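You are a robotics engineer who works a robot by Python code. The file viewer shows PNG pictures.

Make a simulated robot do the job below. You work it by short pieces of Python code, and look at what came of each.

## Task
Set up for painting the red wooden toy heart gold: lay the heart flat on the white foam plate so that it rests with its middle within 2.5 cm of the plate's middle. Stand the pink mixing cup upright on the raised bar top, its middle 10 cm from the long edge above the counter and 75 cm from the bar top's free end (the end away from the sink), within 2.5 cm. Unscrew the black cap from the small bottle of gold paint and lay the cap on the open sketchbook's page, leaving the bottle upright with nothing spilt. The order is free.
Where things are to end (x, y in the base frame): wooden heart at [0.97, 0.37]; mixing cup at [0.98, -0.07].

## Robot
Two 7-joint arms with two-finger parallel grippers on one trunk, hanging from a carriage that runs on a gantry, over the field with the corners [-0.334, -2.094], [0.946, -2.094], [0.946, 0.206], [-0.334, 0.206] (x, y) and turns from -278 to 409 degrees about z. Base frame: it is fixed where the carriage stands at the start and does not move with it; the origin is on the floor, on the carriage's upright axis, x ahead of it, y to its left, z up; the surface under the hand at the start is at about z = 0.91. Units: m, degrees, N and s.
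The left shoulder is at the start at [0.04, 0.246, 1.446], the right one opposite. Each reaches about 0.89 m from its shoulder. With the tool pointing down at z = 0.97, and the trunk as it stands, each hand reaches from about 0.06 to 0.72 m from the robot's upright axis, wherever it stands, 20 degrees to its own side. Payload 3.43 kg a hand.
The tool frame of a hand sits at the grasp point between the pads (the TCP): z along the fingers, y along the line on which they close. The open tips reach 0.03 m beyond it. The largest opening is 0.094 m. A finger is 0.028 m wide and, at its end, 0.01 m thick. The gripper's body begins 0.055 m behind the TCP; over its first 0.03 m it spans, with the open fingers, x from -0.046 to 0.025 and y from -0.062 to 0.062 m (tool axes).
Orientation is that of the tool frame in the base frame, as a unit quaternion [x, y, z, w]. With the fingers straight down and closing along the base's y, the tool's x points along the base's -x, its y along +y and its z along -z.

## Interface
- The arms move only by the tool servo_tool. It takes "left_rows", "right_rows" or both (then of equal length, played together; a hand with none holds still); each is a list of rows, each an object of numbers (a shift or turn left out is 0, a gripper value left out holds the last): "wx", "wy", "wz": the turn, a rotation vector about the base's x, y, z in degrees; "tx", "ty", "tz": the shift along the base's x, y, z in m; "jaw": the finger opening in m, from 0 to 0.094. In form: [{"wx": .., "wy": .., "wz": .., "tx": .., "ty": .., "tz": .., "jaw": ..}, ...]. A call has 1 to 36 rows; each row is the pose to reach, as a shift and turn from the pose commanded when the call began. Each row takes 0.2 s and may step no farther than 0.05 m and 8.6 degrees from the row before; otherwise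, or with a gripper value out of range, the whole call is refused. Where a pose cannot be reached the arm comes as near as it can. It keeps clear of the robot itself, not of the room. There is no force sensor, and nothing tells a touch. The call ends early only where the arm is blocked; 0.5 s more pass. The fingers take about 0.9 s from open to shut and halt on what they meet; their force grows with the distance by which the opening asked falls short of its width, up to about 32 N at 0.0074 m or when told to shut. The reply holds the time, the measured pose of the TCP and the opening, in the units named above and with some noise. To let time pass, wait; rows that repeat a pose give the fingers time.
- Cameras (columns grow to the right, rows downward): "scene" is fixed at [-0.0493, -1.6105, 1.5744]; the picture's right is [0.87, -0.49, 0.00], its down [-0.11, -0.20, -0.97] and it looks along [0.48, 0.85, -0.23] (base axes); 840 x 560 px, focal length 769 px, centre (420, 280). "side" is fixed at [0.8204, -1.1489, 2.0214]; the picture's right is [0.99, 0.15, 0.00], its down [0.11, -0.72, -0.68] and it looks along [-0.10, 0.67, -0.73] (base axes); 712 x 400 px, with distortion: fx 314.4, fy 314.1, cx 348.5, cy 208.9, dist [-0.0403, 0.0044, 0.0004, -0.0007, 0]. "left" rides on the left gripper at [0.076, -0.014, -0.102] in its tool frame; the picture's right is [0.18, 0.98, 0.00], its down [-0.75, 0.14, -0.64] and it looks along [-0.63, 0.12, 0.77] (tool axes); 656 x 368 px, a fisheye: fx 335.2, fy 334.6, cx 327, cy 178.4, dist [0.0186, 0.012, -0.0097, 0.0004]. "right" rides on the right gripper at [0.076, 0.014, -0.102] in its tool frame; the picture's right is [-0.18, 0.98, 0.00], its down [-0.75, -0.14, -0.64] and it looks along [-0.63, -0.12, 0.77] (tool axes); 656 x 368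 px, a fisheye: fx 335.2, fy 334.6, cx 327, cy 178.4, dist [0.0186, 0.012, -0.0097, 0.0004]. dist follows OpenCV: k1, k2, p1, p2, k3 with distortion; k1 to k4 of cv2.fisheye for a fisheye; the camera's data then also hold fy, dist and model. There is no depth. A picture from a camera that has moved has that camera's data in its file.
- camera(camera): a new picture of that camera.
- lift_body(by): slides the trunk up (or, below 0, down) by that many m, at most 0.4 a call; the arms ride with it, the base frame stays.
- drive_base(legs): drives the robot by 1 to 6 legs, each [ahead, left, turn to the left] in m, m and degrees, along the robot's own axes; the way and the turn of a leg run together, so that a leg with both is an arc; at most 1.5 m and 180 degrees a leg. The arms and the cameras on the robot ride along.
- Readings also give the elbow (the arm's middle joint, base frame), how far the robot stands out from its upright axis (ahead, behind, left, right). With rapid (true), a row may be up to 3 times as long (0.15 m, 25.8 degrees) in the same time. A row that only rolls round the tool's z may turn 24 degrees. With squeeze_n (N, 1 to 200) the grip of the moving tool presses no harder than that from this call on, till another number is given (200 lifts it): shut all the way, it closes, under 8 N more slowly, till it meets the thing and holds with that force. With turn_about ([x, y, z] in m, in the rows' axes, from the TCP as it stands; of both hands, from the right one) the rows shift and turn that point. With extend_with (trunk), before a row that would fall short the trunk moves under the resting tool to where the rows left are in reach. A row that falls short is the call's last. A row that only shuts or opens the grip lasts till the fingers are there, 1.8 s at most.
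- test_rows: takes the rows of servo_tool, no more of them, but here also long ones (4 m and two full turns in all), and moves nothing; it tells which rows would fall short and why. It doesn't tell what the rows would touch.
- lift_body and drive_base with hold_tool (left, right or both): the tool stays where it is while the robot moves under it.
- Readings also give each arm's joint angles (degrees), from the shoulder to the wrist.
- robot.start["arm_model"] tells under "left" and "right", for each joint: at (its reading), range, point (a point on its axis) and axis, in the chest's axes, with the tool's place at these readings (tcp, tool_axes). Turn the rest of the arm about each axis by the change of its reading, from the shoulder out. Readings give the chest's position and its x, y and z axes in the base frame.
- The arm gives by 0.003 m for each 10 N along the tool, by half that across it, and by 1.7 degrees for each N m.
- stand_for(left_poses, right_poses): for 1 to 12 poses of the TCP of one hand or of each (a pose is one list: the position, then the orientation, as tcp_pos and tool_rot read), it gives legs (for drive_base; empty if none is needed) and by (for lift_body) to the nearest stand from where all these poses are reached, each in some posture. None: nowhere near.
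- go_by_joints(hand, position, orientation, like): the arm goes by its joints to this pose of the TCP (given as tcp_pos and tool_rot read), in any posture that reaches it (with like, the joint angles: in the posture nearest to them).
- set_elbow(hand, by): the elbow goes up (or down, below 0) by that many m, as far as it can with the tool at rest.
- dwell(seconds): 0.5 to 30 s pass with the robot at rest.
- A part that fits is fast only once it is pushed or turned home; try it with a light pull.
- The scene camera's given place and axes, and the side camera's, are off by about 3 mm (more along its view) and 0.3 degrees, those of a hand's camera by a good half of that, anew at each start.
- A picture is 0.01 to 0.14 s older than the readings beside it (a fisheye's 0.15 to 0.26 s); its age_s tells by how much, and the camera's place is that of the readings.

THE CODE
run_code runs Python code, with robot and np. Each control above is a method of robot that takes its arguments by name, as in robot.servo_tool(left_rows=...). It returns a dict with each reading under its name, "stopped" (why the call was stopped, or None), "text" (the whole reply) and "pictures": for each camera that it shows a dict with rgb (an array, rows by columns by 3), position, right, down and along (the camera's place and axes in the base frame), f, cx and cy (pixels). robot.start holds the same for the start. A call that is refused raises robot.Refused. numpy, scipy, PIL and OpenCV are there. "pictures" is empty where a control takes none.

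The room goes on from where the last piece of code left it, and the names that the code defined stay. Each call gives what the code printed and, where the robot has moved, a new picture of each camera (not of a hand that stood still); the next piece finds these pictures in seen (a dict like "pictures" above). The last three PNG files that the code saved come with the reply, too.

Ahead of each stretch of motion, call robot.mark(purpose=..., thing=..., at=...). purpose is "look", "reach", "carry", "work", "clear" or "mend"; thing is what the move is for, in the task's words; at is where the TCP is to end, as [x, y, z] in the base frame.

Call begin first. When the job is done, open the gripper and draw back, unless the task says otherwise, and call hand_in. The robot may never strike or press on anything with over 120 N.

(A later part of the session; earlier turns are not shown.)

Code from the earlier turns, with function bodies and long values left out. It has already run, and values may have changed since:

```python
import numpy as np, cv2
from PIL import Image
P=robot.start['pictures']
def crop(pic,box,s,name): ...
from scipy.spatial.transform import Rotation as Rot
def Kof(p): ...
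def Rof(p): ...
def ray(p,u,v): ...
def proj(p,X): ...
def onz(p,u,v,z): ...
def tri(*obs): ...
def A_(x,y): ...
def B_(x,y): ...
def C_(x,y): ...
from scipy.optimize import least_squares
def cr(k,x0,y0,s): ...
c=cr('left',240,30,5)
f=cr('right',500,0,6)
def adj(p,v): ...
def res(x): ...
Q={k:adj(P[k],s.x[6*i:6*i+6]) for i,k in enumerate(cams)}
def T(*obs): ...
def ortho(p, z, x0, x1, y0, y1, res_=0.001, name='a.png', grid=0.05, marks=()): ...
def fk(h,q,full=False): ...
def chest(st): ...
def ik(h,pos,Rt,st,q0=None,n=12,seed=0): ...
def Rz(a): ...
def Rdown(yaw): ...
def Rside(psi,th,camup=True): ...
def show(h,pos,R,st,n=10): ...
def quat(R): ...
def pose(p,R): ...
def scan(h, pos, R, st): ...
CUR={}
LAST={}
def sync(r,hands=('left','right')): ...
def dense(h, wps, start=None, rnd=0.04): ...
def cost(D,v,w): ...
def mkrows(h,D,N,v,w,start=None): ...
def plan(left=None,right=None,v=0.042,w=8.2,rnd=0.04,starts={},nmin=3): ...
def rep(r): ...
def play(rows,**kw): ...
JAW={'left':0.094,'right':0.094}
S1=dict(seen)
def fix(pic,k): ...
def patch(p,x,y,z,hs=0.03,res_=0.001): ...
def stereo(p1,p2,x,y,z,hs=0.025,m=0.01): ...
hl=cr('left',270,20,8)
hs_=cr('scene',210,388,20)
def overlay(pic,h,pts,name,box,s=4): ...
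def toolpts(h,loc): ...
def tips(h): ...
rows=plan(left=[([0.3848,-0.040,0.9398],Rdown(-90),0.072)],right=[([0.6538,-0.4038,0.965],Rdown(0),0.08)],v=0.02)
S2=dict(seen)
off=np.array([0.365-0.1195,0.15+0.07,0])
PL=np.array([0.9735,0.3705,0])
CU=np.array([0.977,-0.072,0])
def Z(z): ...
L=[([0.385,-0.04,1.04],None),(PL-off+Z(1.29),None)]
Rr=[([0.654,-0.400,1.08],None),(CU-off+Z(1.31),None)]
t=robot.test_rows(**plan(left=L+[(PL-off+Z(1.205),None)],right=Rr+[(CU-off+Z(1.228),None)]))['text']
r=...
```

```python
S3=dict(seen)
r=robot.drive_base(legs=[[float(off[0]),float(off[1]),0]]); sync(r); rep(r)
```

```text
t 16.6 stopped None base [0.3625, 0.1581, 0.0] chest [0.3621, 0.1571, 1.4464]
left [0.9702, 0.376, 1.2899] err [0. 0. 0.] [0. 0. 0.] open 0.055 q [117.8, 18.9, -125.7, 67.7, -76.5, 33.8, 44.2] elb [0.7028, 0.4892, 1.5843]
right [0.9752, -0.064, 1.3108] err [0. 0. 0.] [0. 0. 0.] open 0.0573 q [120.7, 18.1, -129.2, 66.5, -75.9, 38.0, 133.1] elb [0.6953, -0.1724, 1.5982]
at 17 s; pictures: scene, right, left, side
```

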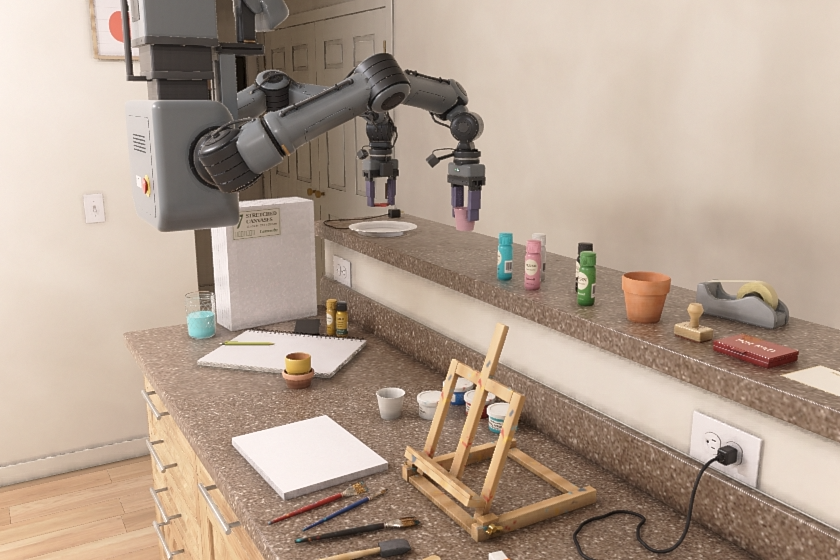

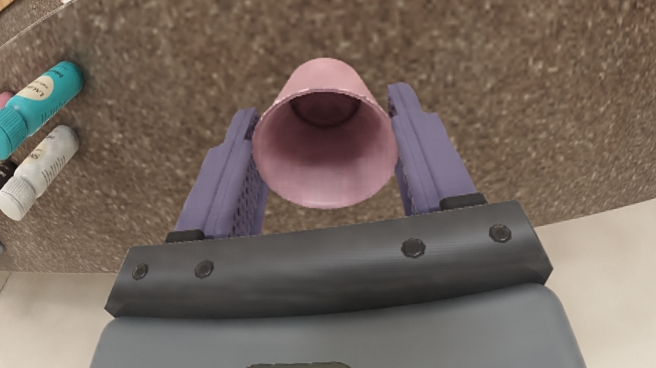

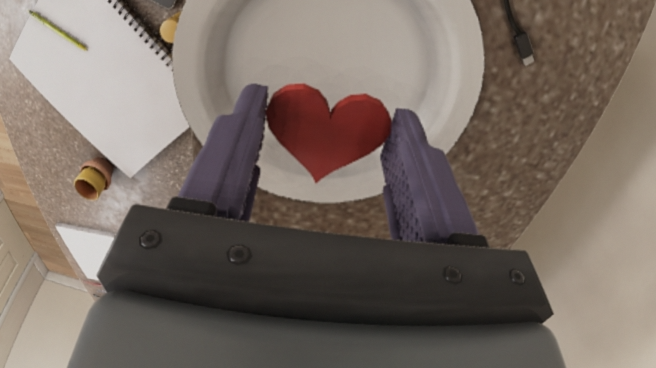

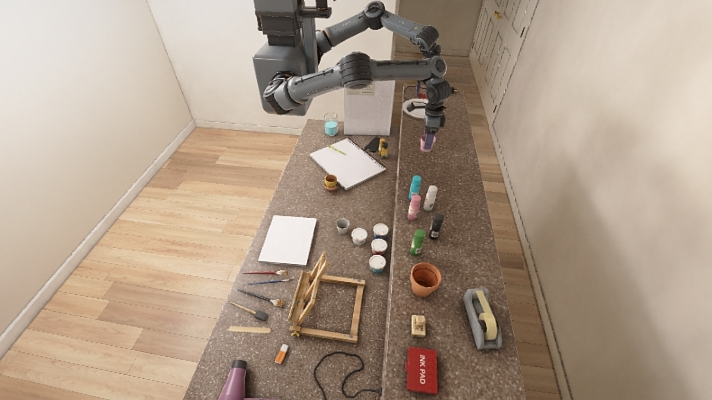

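```python
S4=dict(seen)
for xy in[(0.93,0.05),(0.96,0.08),(0.92,0.1),(1.0,0.1),(1.05,0.1),(0.95,0.03),(0.92,-0.13),(0.93,-0.17),(1.0,-0.16)]:
    print(xy,'R4R3',stereo(S4['right'],S3['right'],*xy,1.178,0.02),'R4L3',stereo(S4['right'],S3['left'],*xy,1.178,0.02),'R4L4',stereo(S4['right'],S4['left'],*xy,1.178,0.02))
ortho(S4['left'],1.194,0.85,1.10,0.23,0.48,0.0004,'a.png',0.02,marks=[(0.9735,0.3705,0.1),(0.9735,0.3705)])
i1=ortho(S3['left'],1.178,0.8,1.1,-0.25,0.25,0.0006,None,0.02)
i2=ortho(S4['right'],1.178,0.8,1.1,-0.35,0.15,0.0006,None,0.02)
Image.fromarray(np.vstack([i1,i2])).save('b.png')
crop(S4['scene'],(340,170,500,250),7,'c.png')
```

```text
(0.93, 0.05) R4R3 (array([0.9276, 0.0547, 1.175 ]), 0.15, np.float64(0.0043)) R4L3 (array([0.9314, 0.0531, 1.1723]), 0.17, np.float64(0.0009)) R4L4 (array([0.933 , 0.0517, 1.1738]), 0.08, np.float64(0.0024))
(0.96, 0.08) R4R3 (array([0.9588, 0.0827, 1.1768]), 0.17, np.float64(0.0025)) R4L3 None R4L4 (array([0.9562, 0.0807, 1.1769]), 0.15, np.float64(0.004))
(0.92, 0.1) R4R3 None R4L3 None R4L4 None
(1.0, 0.1) R4R3 (array([0.9991, 0.0976, 1.181 ]), 0.95, np.float64(0.0006)) R4L3 (array([1.0007, 0.1008, 1.1777]), 0.98, np.float64(0.0007)) R4L4 (array([0.9966, 0.0981, 1.1806]), 0.3, np.float64(0.0021))
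(1.05, 0.1) R4R3 (array([1.0487, 0.0976, 1.1808]), 0.9, np.float64(0.0007)) R4L3 (array([1.0511, 0.101 , 1.1774]), 0.93, np.float64(0.0007)) R4L4 (array([1.0518, 0.1007, 1.1773]), 0.13, np.float64(0.0011))
(0.95, 0.03) R4R3 (array([0.9466, 0.0348, 1.1761]), 0.18, np.float64(0.0056)) R4L3 None R4L4 (array([0.9498, 0.0294, 1.1797]), 0.07, np.float64(0.0002))
(0.92, -0.13) R4R3 None R4L3 (array([ 0.921 , -0.1274,  1.1829]), 0.17, np.float64(0.0017)) R4L4 (array([ 0.9232, -0.1298,  1.1801]), 0.26, np.float64(0.0034))
(0.93, -0.17) R4R3 (array([ 0.932 , -0.1737,  1.1752]), 0.52, np.float64(0.0026)) R4L3 None R4L4 None
(1.0, -0.16) R4R3 None R4L3 None R4L4 None
at 17 s; pictures: a.png, b.png, c.png
```

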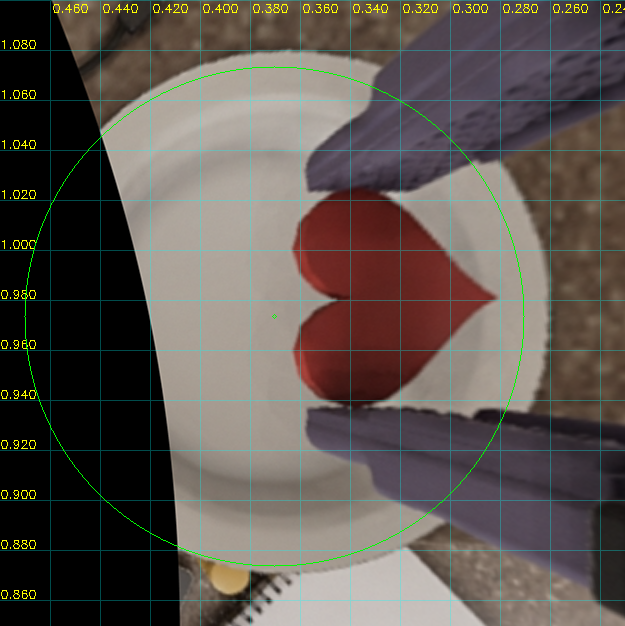

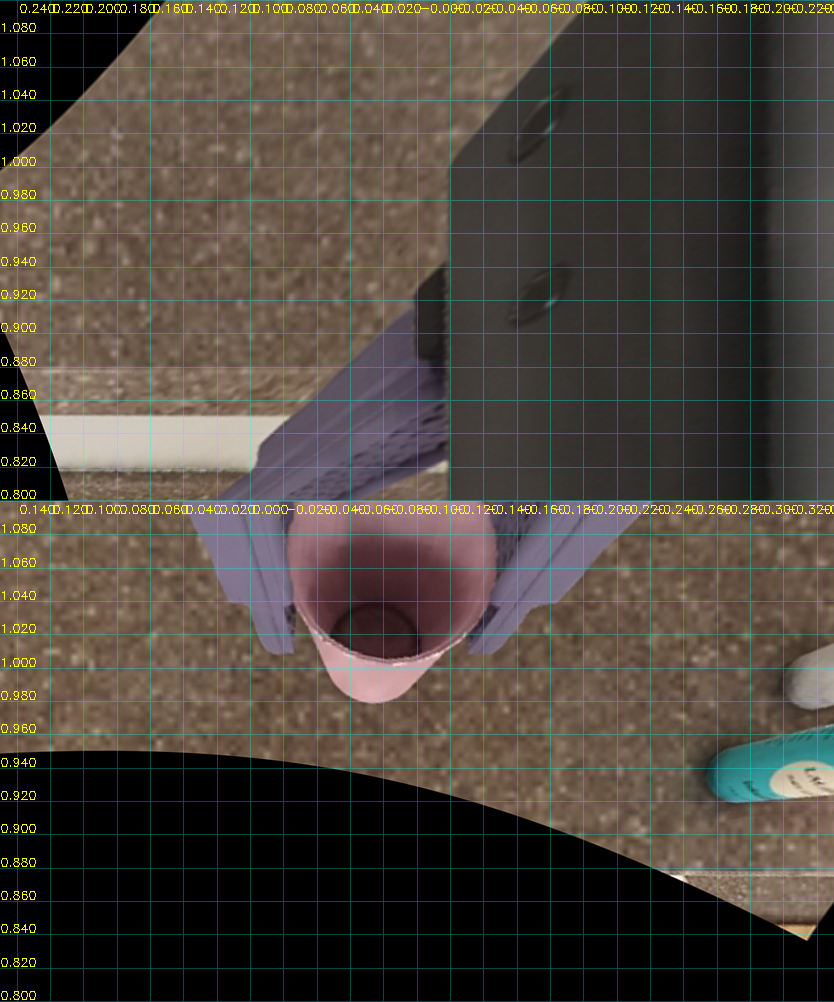

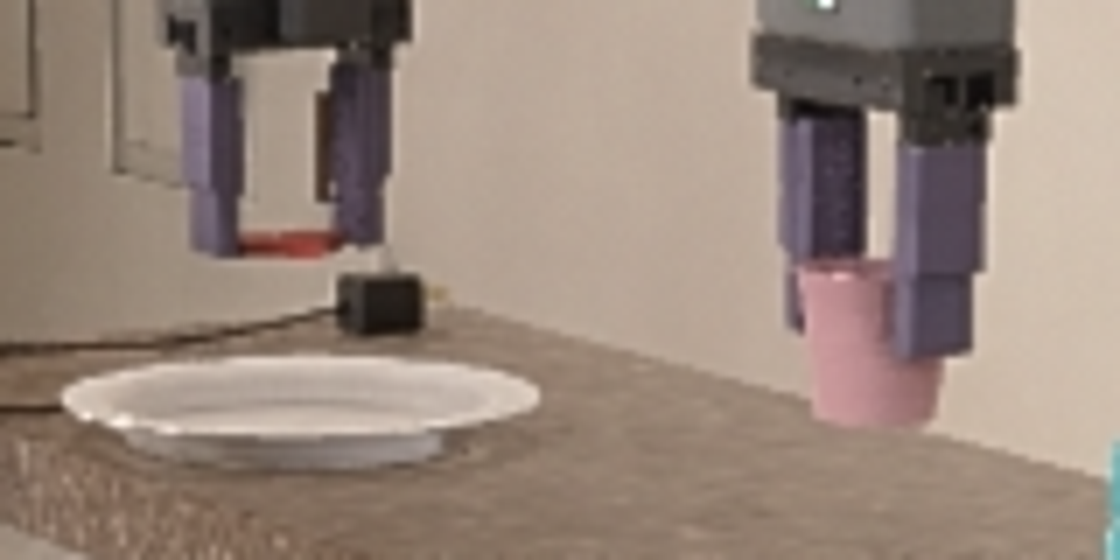

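```python
robot.mark(purpose='carry',thing='red wooden heart to the foam plate, pink mixing cup to the bar top',at=[0.974,0.372,1.213])
r=play(plan(left=[([0.974,0.372,1.25],Rdown(-90)),([0.974,0.372,1.213],None)],right=[([0.977,-0.072,1.27],Rdown(0)),([0.977,-0.072,1.2345],None)],v=0.016,rnd=0.015))
```

```text
t 18.2 stopped None base [0.3628, 0.1585, 0.0] chest [0.3633, 0.1565, 1.4464]
left [0.9753, 0.3719, 1.2152] err [ 0.0013 -0.0001  0.0022] [ 0.1  0.1 -0. ] open 0.055 q [110.0, 19.7, -124.8, 68.3, -71.0, 27.5, 47.1] elb [0.7163, 0.4948, 1.5433]
right [0.9792, -0.0726, 1.2367] err [ 0.0022 -0.0006  0.0022] [ 0.2 -0.1  0. ] open 0.0573 q [113.4, 21.2, -127.5, 68.8, -70.8, 30.5, 135.8] elb [0.7099, -0.1846, 1.5589]
at 18 s; pictures: scene, right, left, side
```

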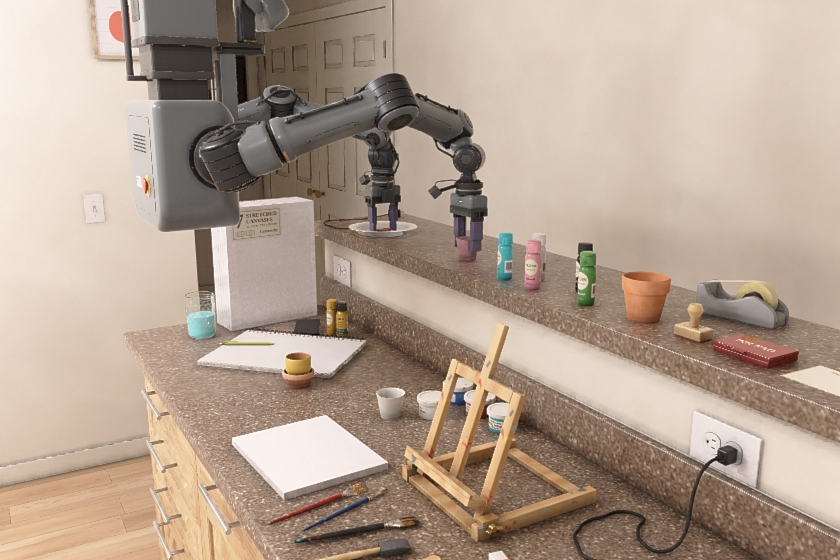

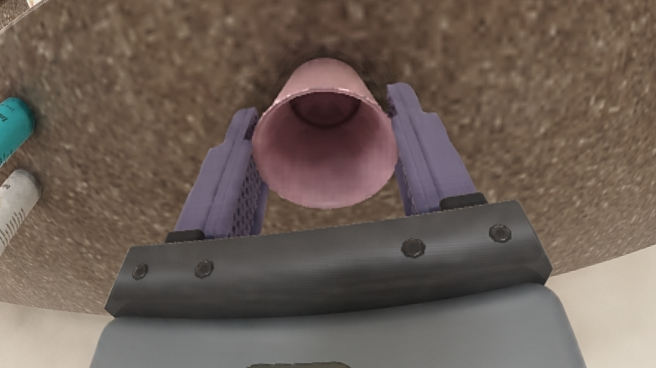

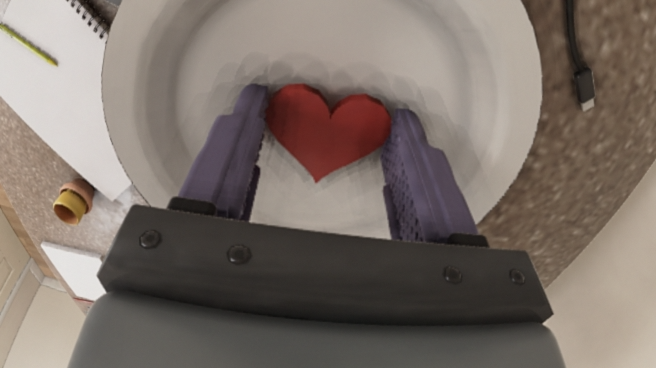

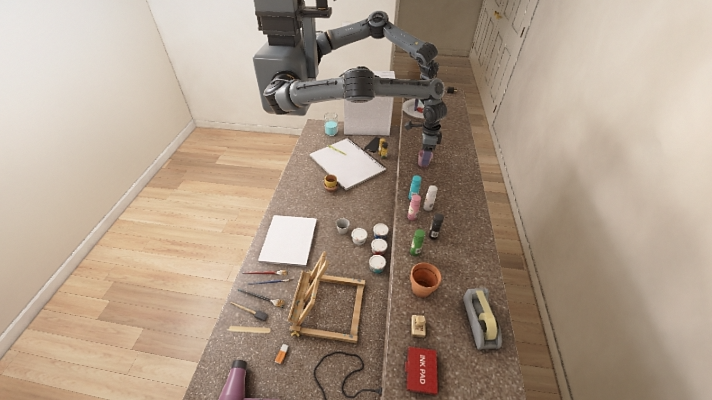

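```python
S5=dict(seen)
r=play(dict(left_rows=[dict(tz=-0.002)],right_rows=[dict(tz=-0.002)]))
robot.mark(purpose='clear',thing='red wooden heart and pink mixing cup',at=[0.974,0.372,1.27])
r=play(dict(left_rows=[dict(jaw=0.068)],right_rows=[dict(jaw=0.078)]))
CAP=np.array([0.8035,0.2974,1.0035]); W=np.array([0.70,0.20,1.0735])
Rh=Rside(55,18); HP=W+Z(-0.0475)-0.010*Rh[:,2]
L=[([0.974,0.372,1.275],None),([0.87,0.325,1.30],Rdown(-150),0.05),([0.785,0.29,1.25],Rdown(-220)),([0.795,0.295,1.16],Rdown(-256)),([0.80,0.297,1.09],None)]
Rr=[([0.977,-0.072,1.305],None),([0.82,-0.08,1.32],Rdown(70),0.065),([0.72,-0.06,1.23],Rdown(150)),([0.66,0.02,1.14],Rside(40,58)),(HP-0.09*Rh[:,2],Rh)]
rows=plan(left=L,right=Rr,rnd=0.03); print(len(rows['left_rows']))
if len(rows['left_rows'])<=36: print(robot.test_rows(**rows)['text'])
```

```text
t 18.7 stopped None base [0.3628, 0.1585, 0.0] chest [0.3636, 0.1565, 1.4463]
left [0.9759, 0.3718, 1.2151] err [ 0.0019 -0.0002  0.0041] [ 0.  -0.  -0.1] open 0.055 q [110.0, 19.7, -124.7, 68.1, -71.0, 27.6, 47.0] elb [0.7163, 0.4948, 1.5433]
right [0.9791, -0.0727, 1.2365] err [ 0.0021 -0.0007  0.004 ] [ 0.2 -0.2  0. ] open 0.0573 q [113.4, 21.4, -127.4, 69.1, -70.7, 30.3, 135.9] elb [0.7127, -0.1874, 1.5571]
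t 20.2 stopped None base [0.3628, 0.1585, 0.0] chest [0.3636, 0.1566, 1.4461]
left [0.9773, 0.3712, 1.2144] err [ 0.0033 -0.0008  0.0034] [ 0.  -0.  -0.1] open 0.0679 q [109.9, 19.5, -124.8, 67.7, -71.0, 27.7, 46.9] elb [0.7169, 0.4941, 1.5393]
right [0.9772, -0.0735, 1.2333] err [ 0.0002 -0.0015  0.0008] [-0.2 -0.1  0.2] open 0.0779 q [113.1, 21.2, -127.5, 69.2, -70.7, 30.0, 136.0] elb [0.7108, -0.1858, 1.5549]
36
right hand would fall short: row 24, 25, 26, 27, 28, 29, 30, 31, 32, 33, 34, 35, 36 (row 24: joint 4, 5 at its end (1 is at the shoulder); short by 0.005 m and 3.0 degrees; another posture of the arm reaches the last pose; with extend_with the robot looks for a place from which the rows are in reach)
at 20 s; pictures: scene, right, left, side
```

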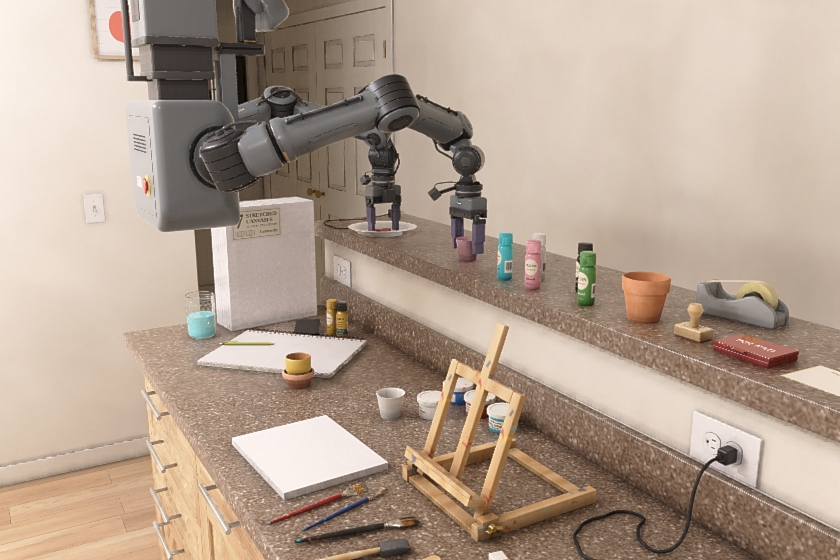

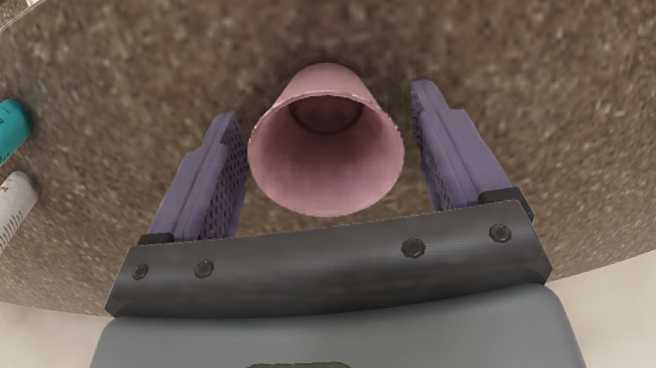

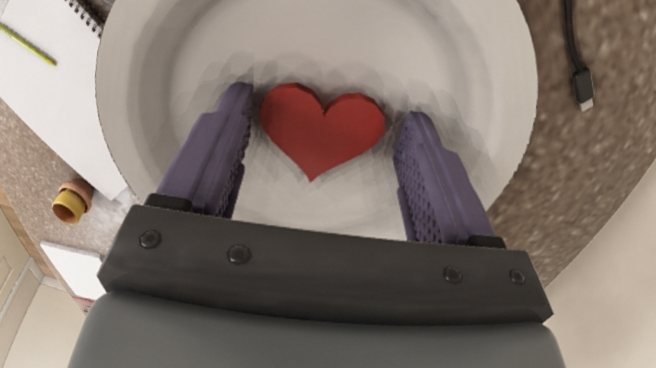

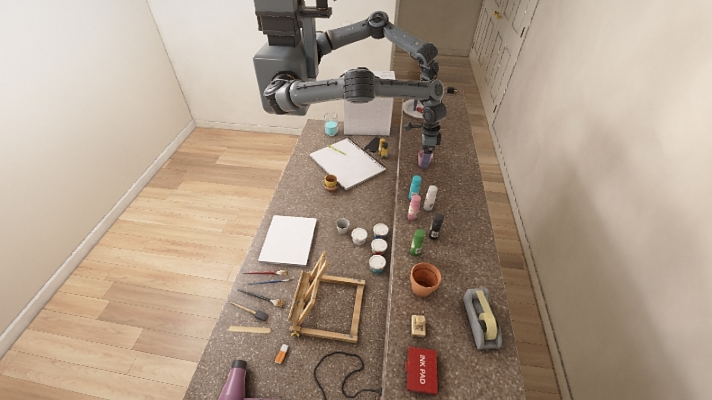

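```python
def wr(wp,R): return np.array(wp)+0.19*R[:,2]
W=np.array([0.71,0.20,1.0735])
for psi in (60,70,80):
    Rh=Rside(psi,18); HP=W+Z(-0.0475)-0.010*Rh[:,2]
    Rr=[([0.977,-0.073,1.305],None),([0.83,-0.07,1.32],Rdown(60),0.065),([0.77,-0.05,1.2],Rdown(140)),(wr([0.72,-0.06,1.25],Rside(psi-25,62)),Rside(psi-25,62)),(HP-0.09*Rh[:,2],Rh)]
    rows=plan(left=L,right=Rr,rnd=0.03,w=8.45); print(psi,len(rows['left_rows']))
    if len(rows['left_rows'])>36: rows={k:v[1::2]+[v[-1]] for k,v in rows.items()}
    print(robot.test_rows(**rows)['text'])
```

```text
60 36
every row is in reach
70 37
every row is in reach
80 38
every row is in reach
at 20 s; pictures: scene, side
```

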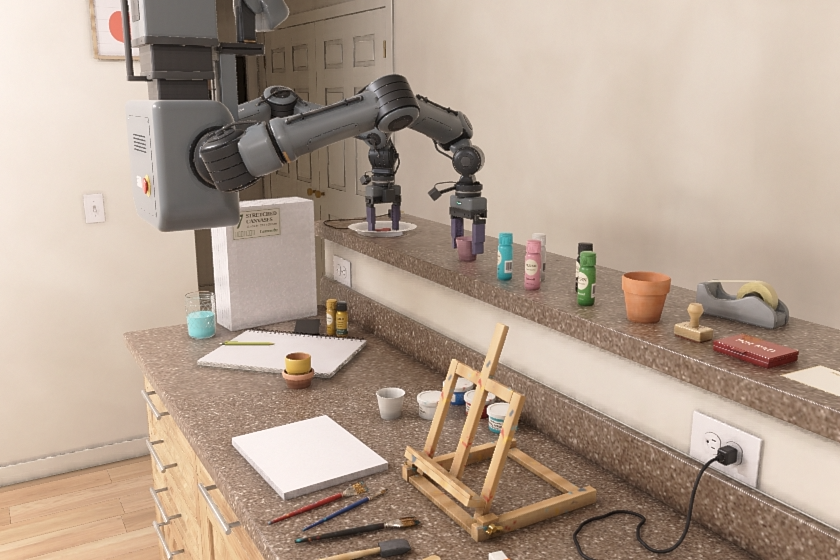

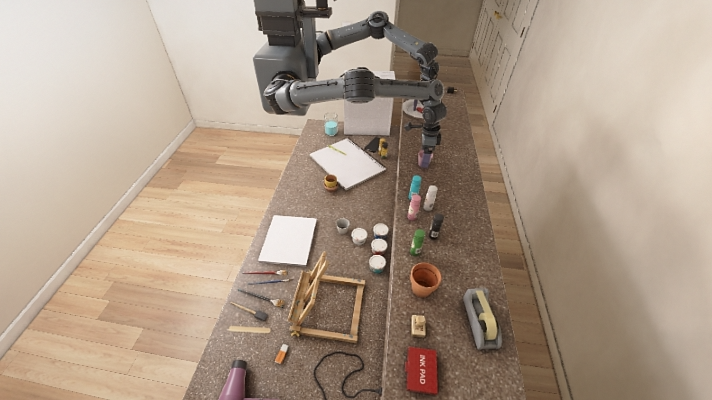

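```python
psi=60; Rh=Rside(psi,18); HP=W+Z(-0.0475)-0.010*Rh[:,2]
Rr=[([0.977,-0.073,1.305],None),([0.83,-0.07,1.32],Rdown(60),0.065),([0.77,-0.05,1.2],Rdown(140)),(wr([0.72,-0.06,1.25],Rside(psi-25,62)),Rside(psi-25,62)),(HP-0.09*Rh[:,2],Rh)]
def coarse(h,wps):
    rows=[];prev=np.zeros(3);Rl=CUR[h][1];j=JAW[h]
    for w in wps:
        if w[1] is not None: Rl=w[1]
        if len(w)>2: j=w[2]
        rv=Rot.from_matrix(Rl@CUR[h][1].T).as_rotvec(); n_=np.linalg.norm(rv)
        if n_>1e-6: rv=min([rv/n_*(n_+2*np.pi*m) for m in(-1,0,1)],key=lambda c_:np.linalg.norm(c_-prev))
        prev=rv; dd=np.array(w[0])-CUR[h][0]; rv=np.degrees(rv)
        rows.append(dict(tx=float(dd[0]),ty=float(dd[1]),tz=float(dd[2]),wx=float(rv[0]),wy=float(rv[1]),wz=float(rv[2]),jaw=float(j)))
    return rows
WL=W+Z(0.013)
L2=L+[(CAP+Z(0.013),None,0.027),(WL,Rdown(-256-30)),(WL,None)]+[(WL,Rdown(-286+k)) for k in range(30,281,25)]
R2=Rr+[(HP-0.09*Rh[:,2],Rh)]*2+[(HP,Rh,0.032)]*12
print(len(L2),len(R2))
print(robot.test_rows(left_rows=coarse('left',L2),right_rows=coarse('right',R2))['text'])
Rp=Rside(80,18); B=np.array([0.812,0.268,0.956])
L3=L[:3]+[([0.6,0.25,1.15],Rdown(-150)),([0.6,0.25,1.15],Rdown(-60)),([0.6,0.25,1.15],Rdown(-10)),([0.6,0.22,0.96],None),([0.6,0.22,0.96],None),([0.6,0.22,1.1],None)]
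R3=Rr+[(HP,Rh),(B+Z(0.05)-0.01*Rp[:,2],Rp),(B-0.01*Rp[:,2],Rp),(B-0.1*Rp[:,2],Rp)]
print(robot.test_rows(left_rows=coarse('left',L3),right_rows=coarse('right',R3))['text'])
```

```text
19 19
left hand would fall short: row 19 (row 19: joint 5, 7 at its end (1 is at the shoulder); short by 0.002 m and 6.0 degrees; another posture of the arm reaches the last pose; with extend_with the robot looks for a place from which the rows are in reach)
left hand would fall short: row 6, 7, 8, 9 (row 6: joint 4, 5, 7 at its end (1 is at the shoulder); short by 0.001 m and 28.0 degrees; another posture of the arm reaches the last pose; with extend_with the robot looks for a place from which the rows are in reach)
at 20 s; pictures: scene, side
```

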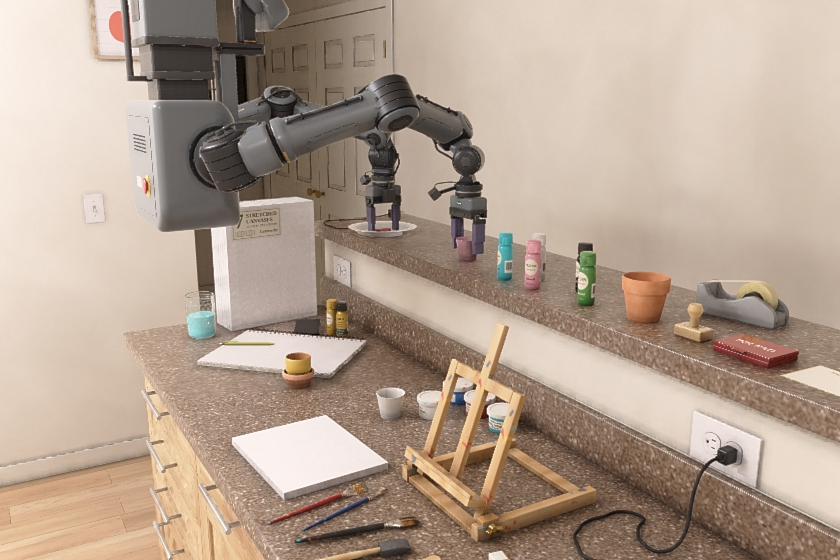

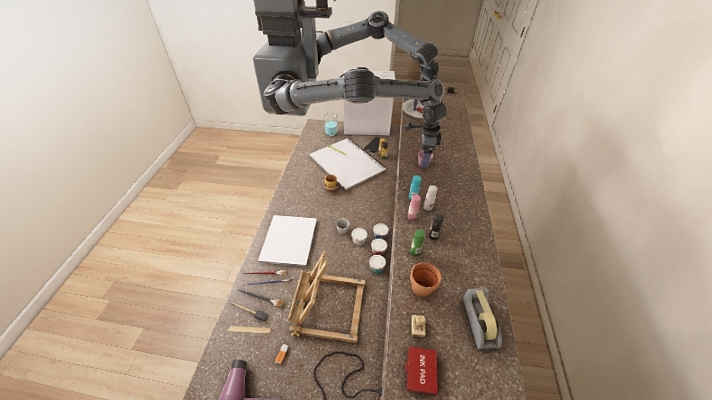

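```python
robot.mark(purpose='reach',thing='black cap of the gold paint bottle (left hand); right hand gets ready to hold the bottle',at=[0.8035,0.2974,1.017])
L=[([0.975,0.372,1.275],None),([0.87,0.325,1.30],Rdown(-150),0.046),([0.78,0.29,1.25],Rdown(-220)),([0.792,0.295,1.16],Rdown(-256)),([0.80,0.297,1.08],None)]
rows=plan(left=L,right=Rr,rnd=0.03,w=8.45); print(len(rows['left_rows']))
t=robot.test_rows(**rows)['text']; print(t)
if 'every row' in t: r=play(rows)
```

```text
36
every row is in reach
t 29.4 stopped None base [0.3628, 0.1585, 0.0] chest [0.362, 0.1569, 1.448]
left [0.802, 0.2968, 1.0794] err [ 0.002  -0.0002 -0.0006] [-0.1  0.1  0.4] open 0.0502 q [103.7, 24.1, -127.6, 107.2, -56.0, 3.1, -86.0] elb [0.7167, 0.5214, 1.5036]
right [0.6625, 0.1164, 1.0558] err [ 0.0001 -0.0012 -0.0011] [-0.1  0.1  0.1] open 0.0653 q [49.8, 53.3, -123.3, 124.8, 35.9, -9.5, -143.3] elb [0.5642, -0.3443, 1.2895]
at 29 s; pictures: scene, right, left, side
```

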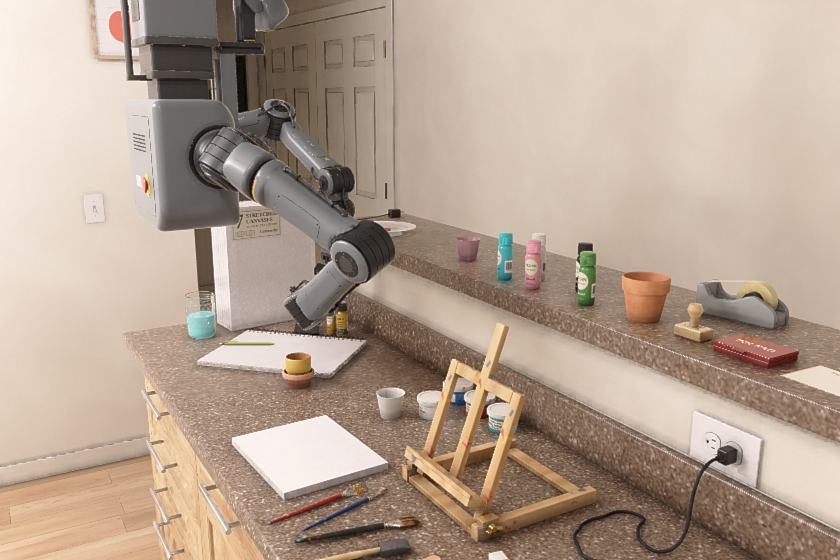

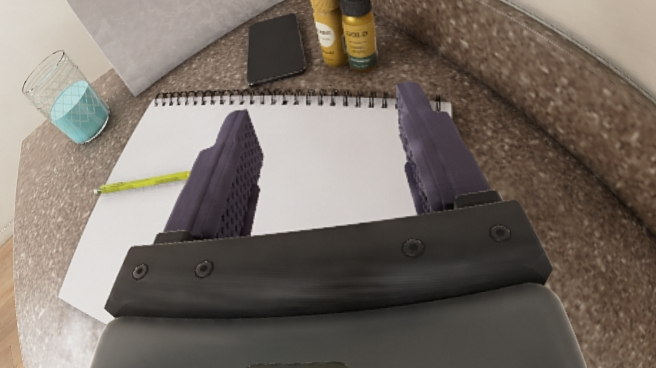

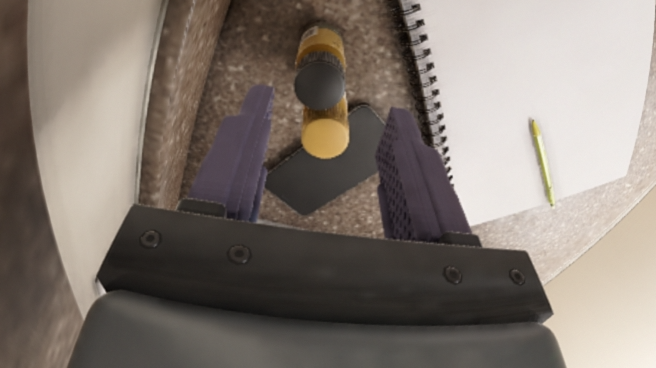

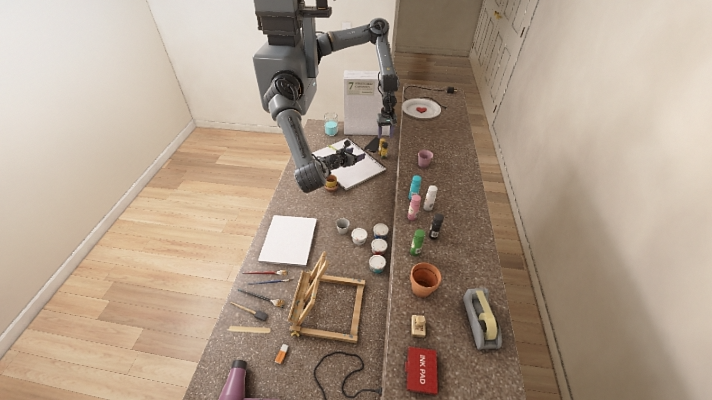

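```python
S6=dict(seen)
def circ(c,r,z,n=40): 
    t=np.linspace(0,2*np.pi,n,endpoint=False); return np.stack([c[0]+r*np.cos(t),c[1]+r*np.sin(t),np.full(n,z)],1)
ortho(S6['left'],1.0035,0.75,0.85,0.25,0.37,0.00015,'a.png',0.01,marks=[(0.8035,0.2974,0.014)])
pts=np.vstack([circ(CAP,0.014,1.0035),circ(CAP,0.014,0.981),circ(CAP,0.0165,0.91),circ(CAP,0.0165,0.972)])
overlay(S6['right'],'right',pts,'b.png',(290,0,410,90),9)
overlay(S6['left'],'left',pts,'c.png',(270,10,380,170),7)
```

```text
at 29 s; pictures: a.png, b.png, c.png
```

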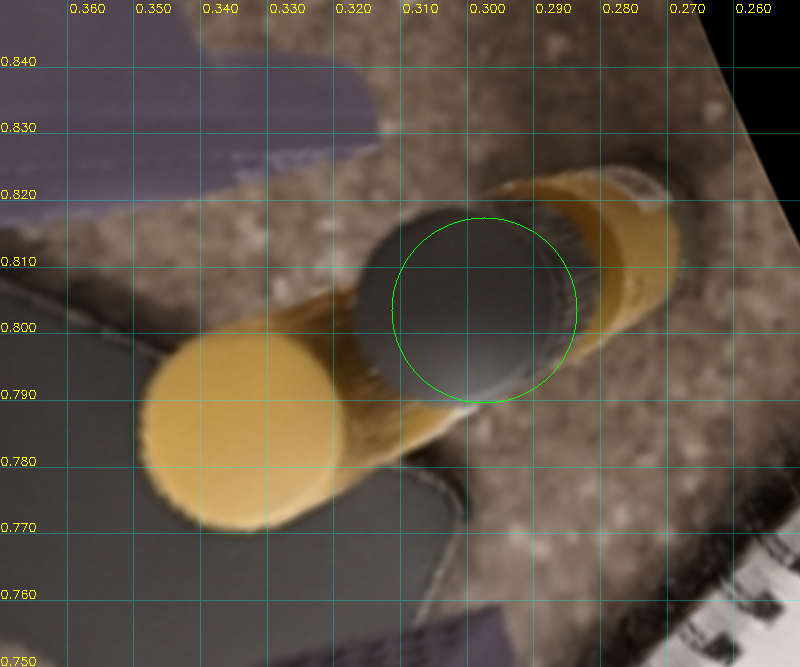

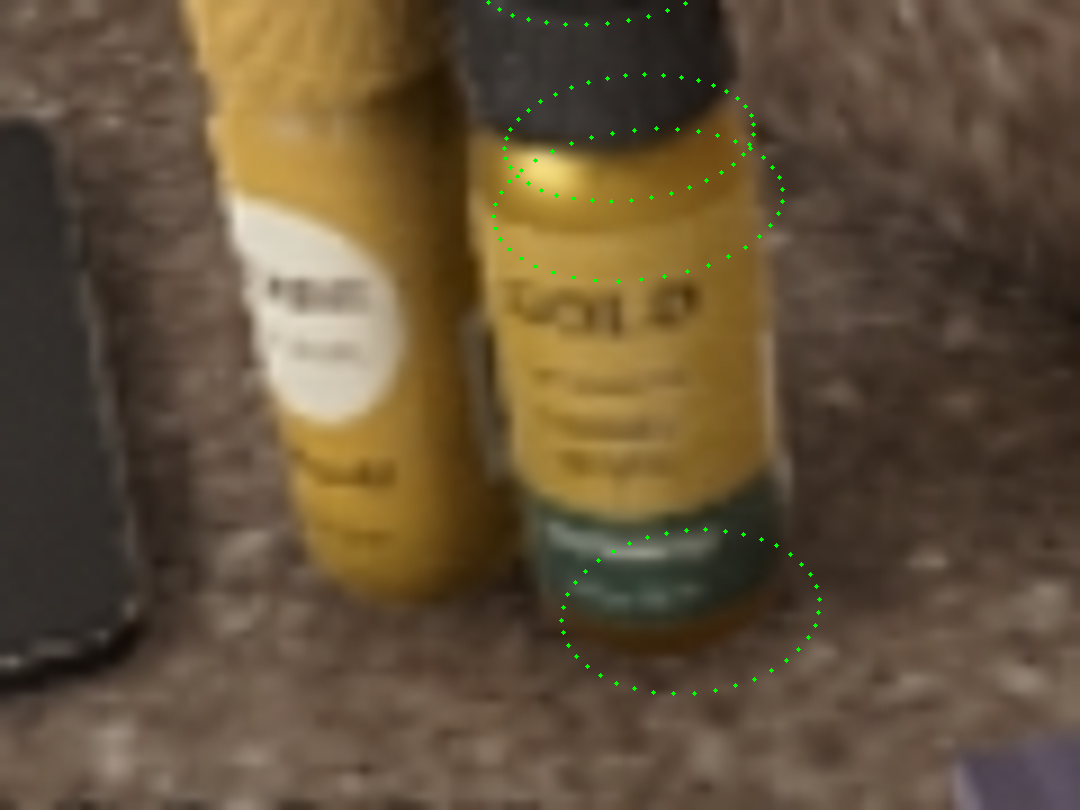

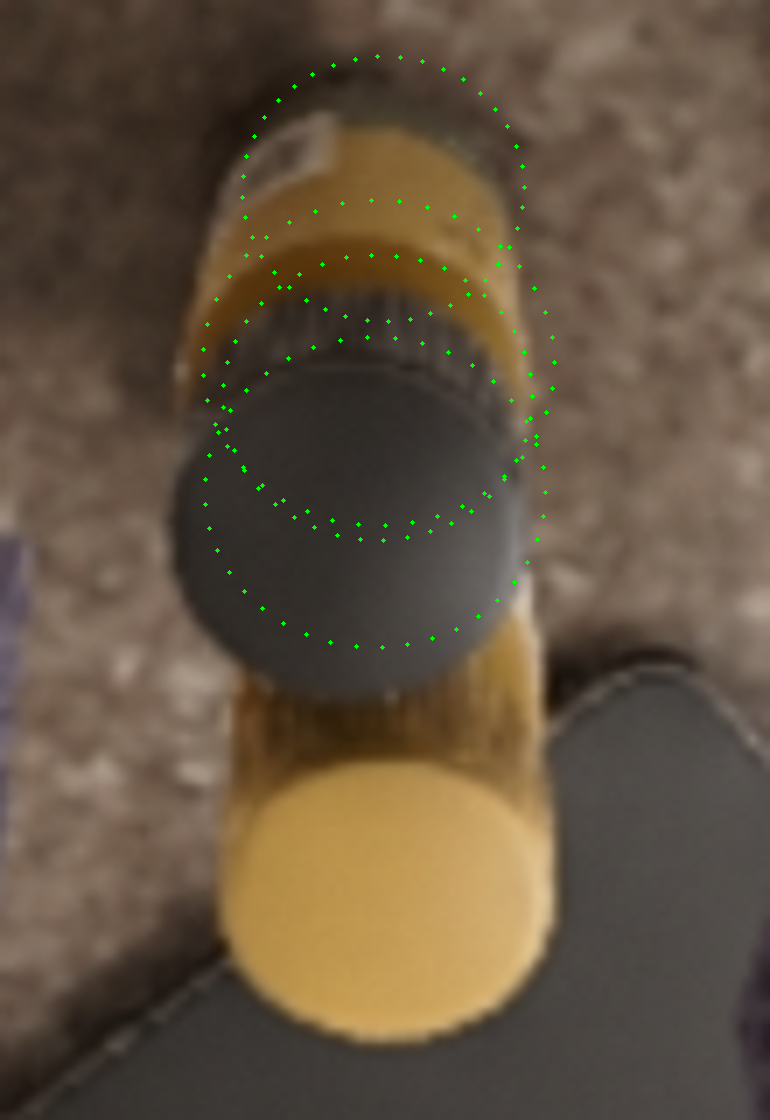

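```python
import time; t0=time.time()
PICS=[(h,S[h]) for S in(P,S1,S2,S3,S4,S5,S6) for h in('left','right')]
def plane_img(p,z,box,res_=0.001):
    x0,x1,y0,y1=box; xs=np.arange(x1,x0,-res_); ys=np.arange(y1,y0,-res_); XX,YY=np.meshgrid(xs,ys,indexing='ij')
    X=np.stack([XX.ravel(),YY.ravel(),np.full(XX.size,z)],1)
    uv=proj(p,X).reshape(*XX.shape,2).astype(np.float32)
    front=(((X-p['position'])@p['along'])>0).reshape(XX.shape)
    g_=cv2.cvtColor(np.ascontiguousarray(p['rgb']),cv2.COLOR_RGB2GRAY).astype(np.float32)
    im=cv2.remap(g_,uv[...,0],uv[...,1],cv2.INTER_CUBIC)
    ok=front&(uv[...,0]>3)&(uv[...,0]<652)&(uv[...,1]>3)&(uv[...,1]<364)
    return cv2.GaussianBlur(im,(0,0),1.3)-cv2.GaussianBlur(im,(0,0),4),ok
M=[]
for pi,(z,box) in enumerate([(0.91,(0.28,0.88,-0.7,0.55)),(1.18,(0.885,1.2,-0.5,0.6))]):
    I=[plane_img(p,z,box) for h,p in PICS]; hs=16; m=9
    for a_ in range(len(PICS)):
        for b_ in range(a_+1,len(PICS)):
            A,oa=I[a_]; Bm,ob=I[b_]; mm=[]
            for i in range(hs+m,A.shape[0]-hs-m,28):
                for j in range(hs+m,A.shape[1]-hs-m,28):
                    if not(oa[i-hs:i+hs:8,j-hs:j+hs:8].all() and ob[i-hs:i+hs:8,j-hs:j+hs:8].all()): continue
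                    Tm=A[i-hs:i+hs,j-hs:j+hs]
                    if not 1.0<Tm.std()<9: continue
                    C=cv2.matchTemplate(Bm[i-hs-m:i+hs+m,j-hs-m:j+hs+m],Tm,cv2.TM_CCOEFF_NORMED); u,v=np.unravel_index(C.argmax(),C.shape)
                    if C.max()<0.85 or not(0<u<2*m and 0<v<2*m) or (C>C.max()-0.1).sum()>14: continue
                    du=(C[u-1,v]-C[u+1,v])/(2*(C[u-1,v]-2*C[u,v]+C[u+1,v])); dv=(C[u,v-1]-C[u,v+1])/(2*(C[u,v-1]-2*C[u,v]+C[u,v+1]))
                    Xa=np.array([box[1]-(i-.5)*.001,box[3]-(j-.5)*.001,z]); Xb=Xa-np.array([u+du-m,v+dv-m,0])*.001
                    mm.append((a_,b_,pi,Xa,Xb))
            if len(mm)>12: mm=[mm[k] for k in np.linspace(0,len(mm)-1,12).astype(int)]
            M+=mm
print(len(M),time.time()-t0)
ia=np.array([m_[0] for m_ in M]); ib=np.array([m_[1] for m_ in M]); ip=np.array([m_[2] for m_ in M])
pos=np.array([p['position'] for h,p in PICS]); RR=np.array([Rof(p) for h,p in PICS]); hid=np.array([0 if h=='left' else 1 for h,p in PICS])
da=np.einsum('nji,nj->ni',RR[ia],np.array([m_[3] for m_ in M])-pos[ia]); db=np.einsum('nji,nj->ni',RR[ib],np.array([m_[4] for m_ in M])-pos[ib])
def resid(x):
    mt=x[:12].reshape(2,6); zz=x[12:14]; nz=x[14:].reshape(-1,6)
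    d6=mt[hid]+nz
    p_=pos+np.einsum('nij,nj->ni',RR,d6[:,:3]); R_=RR@Rot.from_rotvec(d6[:,3:]).as_matrix()
    def hit(i,d):
        w=np.einsum('nij,nj->ni',R_[i],d); return (p_[i]+w*((zz[ip]-p_[i,2])/w[:,2])[:,None])[:,:2]
    return np.r_[((hit(ia,da)-hit(ib,db))/0.0005).ravel(),(mt/[.0017,.0017,.0017,.003,.003,.003]).ravel(),(nz/[.0004,.0004,.0004,.0012,.0012,.0012]).ravel()]
x0=np.r_[np.zeros(12),0.91,1.18,np.zeros(6*len(PICS))]
so=least_squares(resid,x0,loss='soft_l1',x_scale=1e-3)
MT={'left':so.x[:6],'right':so.x[6:12]}
for h in MT: print(h,MT[h][:3],np.degrees(MT[h][3:]))
print('planes',so.x[12:14],'median res mm',np.median(np.abs(resid(x0)[:2*len(M)]))*.5,np.median(np.abs(so.fun[:2*len(M)]))*.5)
def hc(p,h,extra=0):
    d6=MT[h]+extra; q=dict(p); R=Rof(p); q['position']=p['position']+R@d6[:3]; R2=R@Rot.from_rotvec(d6[3:]).as_matrix()
    q['right'],q['down'],q['along']=R2.T; return q
NZ=so.x[14:].reshape(-1,6)
l6=hc(S6['left'],'left',NZ[12]); r6=hc(S6['right'],'right',NZ[13])
print('cap',tri((l6,*cr('l',270,10,7)(347,532)[1:]),(hc(P['left'],'left',NZ[0]),*c(343,436)[1:]),(hc(P['right'],'right',NZ[1]),*f(538,468)[1:])))
print('yel',tri((l6,*cr('l',270,10,7)(387,902)[1:]),(hc(P['left'],'left',NZ[0]),*c(423,415)[1:]),(hc(P['right'],'right',NZ[1]),*f(623,422)[1:])))
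```

```text
470 11.265758752822876
left [-0.0002  0.0002  0.0007] [-0.1192  0.0202  0.002 ]
right [ 0.0011  0.0002 -0.0013] [-0.0979  0.2065 -0.1058]
planes [0.9107 1.1819] median res mm 2.2098521368179096 0.08857827869450385
cap (array([0.805 , 0.2999, 1.0055]), array([0.0007, 0.0009, 0.0009]))
yel (array([0.7878, 0.3292, 1.0097]), array([0.0005, 0.0012, 0.0011]))
at 29 s; pictures: none, as the robot has not moved
```

```python
rl=robot.camera(camera='left'); rr_=robot.camera(camera='right'); rep(rr_)
l6b=hc(rl['pictures']['left'],'left'); r6b=hc(rr_['pictures']['right'],'right')
CAP=np.array([0.8048,0.3002,1.006])
ortho(l6b,1.006,0.75,0.85,0.25,0.37,0.00015,'a.png',0.01,marks=[(CAP[0],CAP[1],0.0145)])
pts=np.vstack([circ(CAP,0.0145,1.006),circ(CAP,0.0145,0.985),circ(CAP,0.0165,0.911),circ(CAP,0.0165,0.975)])
overlay(r6b,'right',pts,'b.png',(290,0,410,90),9)
overlay(Q['scene'],'right',pts,'c.png',(315,290,365,345),16)
```

```text
Traceback (most recent call last):
  File "code22", line 2, in <module>
    rl=robot.camera(camera='left'); rr_=robot.camera(camera='right'); rep(rr_)
                                                                      ~~~^^^^^
  File "code7", line 49, in rep
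    print('t',r['time_s'],'stopped',r['stopped'],'base',r['robot x, y, heading'],'chest',r['chest position'])
              ~^^^^^^^^^^
KeyError: 'time_s'
at 29 s; pictures: none, as the robot has not moved
```

```python
print(rl.keys(), rl['text'], rl['pictures']['left']['position'], S6['left']['position'])
l6b=hc(rl['pictures']['left'],'left'); r6b=hc(rr_['pictures']['right'],'right')
CAP=np.array([0.8048,0.3002,1.006])
ortho(l6b,1.006,0.75,0.85,0.25,0.37,0.00015,'a.png',0.01,marks=[(CAP[0],CAP[1],0.0145)])
pts=np.vstack([circ(CAP,0.0145,1.006),circ(CAP,0.0145,0.985),circ(CAP,0.0165,0.911),circ(CAP,0.0165,0.975)])
overlay(r6b,'right',pts,'b.png',(290,0,410,90),9)
overlay(Q['scene'],'right',pts,'c.png',(315,290,365,345),16)
```

```text
dict_keys(['stopped', 'text', 'taken', 'pictures']) taken [0.8338 0.2269 1.1834] [0.8338 0.2269 1.1834]
at 29 s; pictures: a.png, b.png, c.png
```

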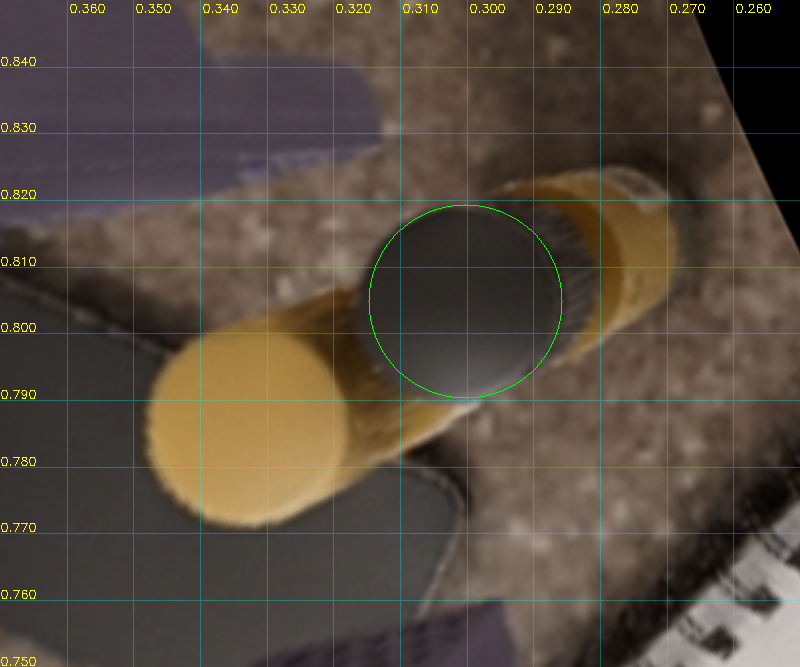

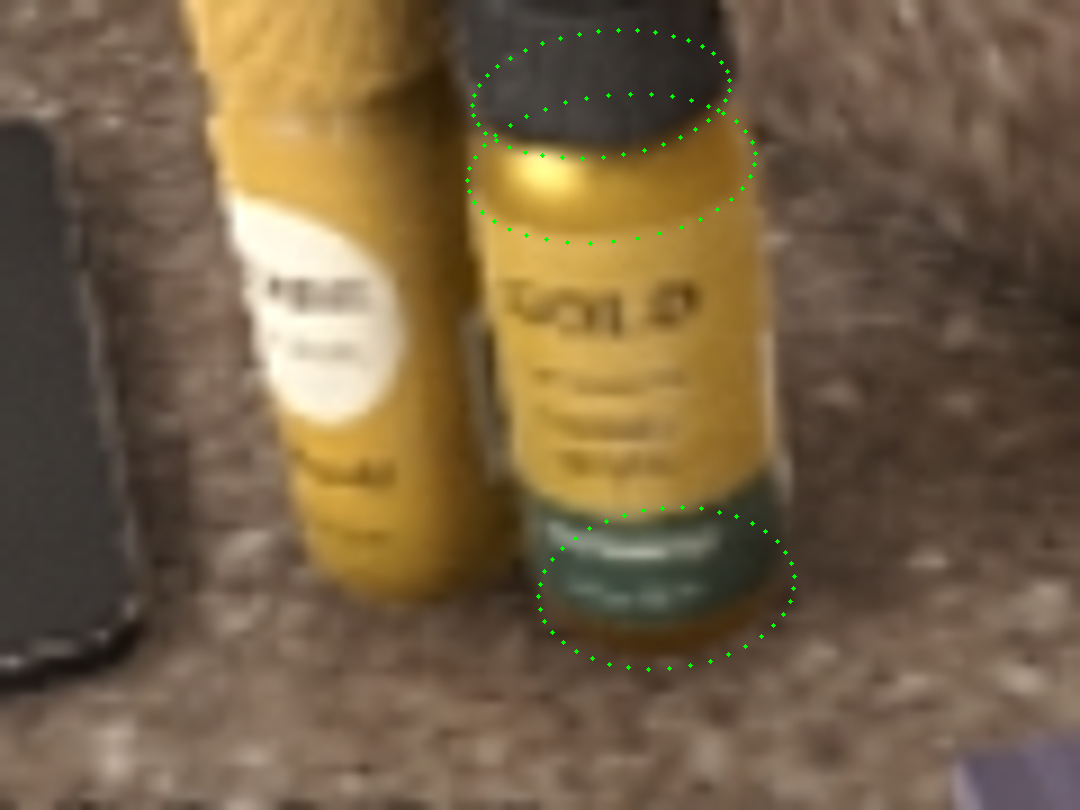

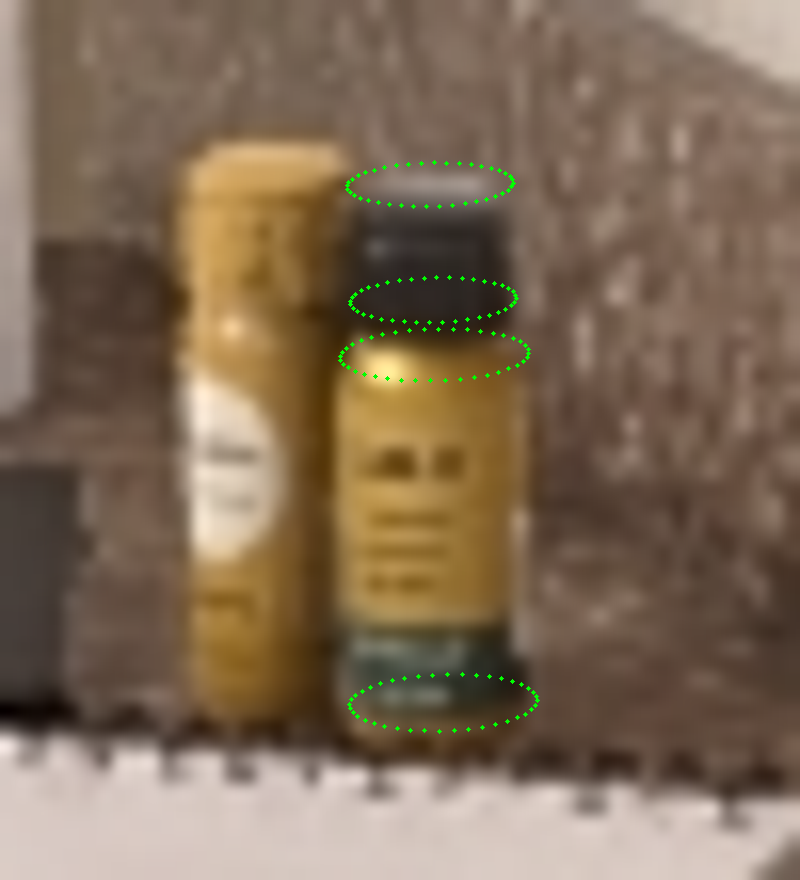

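```python
CAP=np.array([0.8045,0.3010,1.0055])
sync(LAST)
robot.mark(purpose='reach',thing='black cap of the gold paint bottle',at=[0.8045,0.301,1.019])
rows=plan(left=[([0.8043,0.3008,1.05],Rdown(-256)),([0.8043,0.3008,1.0188],None)],v=0.018,rnd=0.012)
for x in rows['left_rows']: x.pop('jaw')
r=play(rows)
```

```text
t 31.2 stopped None base [0.3628, 0.1585, 0.0] chest [0.3626, 0.1583, 1.4456]
left [0.8034, 0.2996, 1.0191] err [-0.0009 -0.0012  0.0003] [ 0.4 -0.  -0.2] open 0.0472 q [92.5, 24.8, -123.6, 100.6, -57.8, -3.6, -92.3] elb [0.722, 0.5227, 1.4432]
right [0.663, 0.1163, 1.056] err [ 0.0005 -0.0001  0.0002] [0. 0. 0.] open 0.0653 q [50.0, 53.5, -123.2, 125.2, 35.7, -9.7, -143.3] elb [0.5645, -0.3461, 1.2891]
at 31 s; pictures: scene, left, side
```

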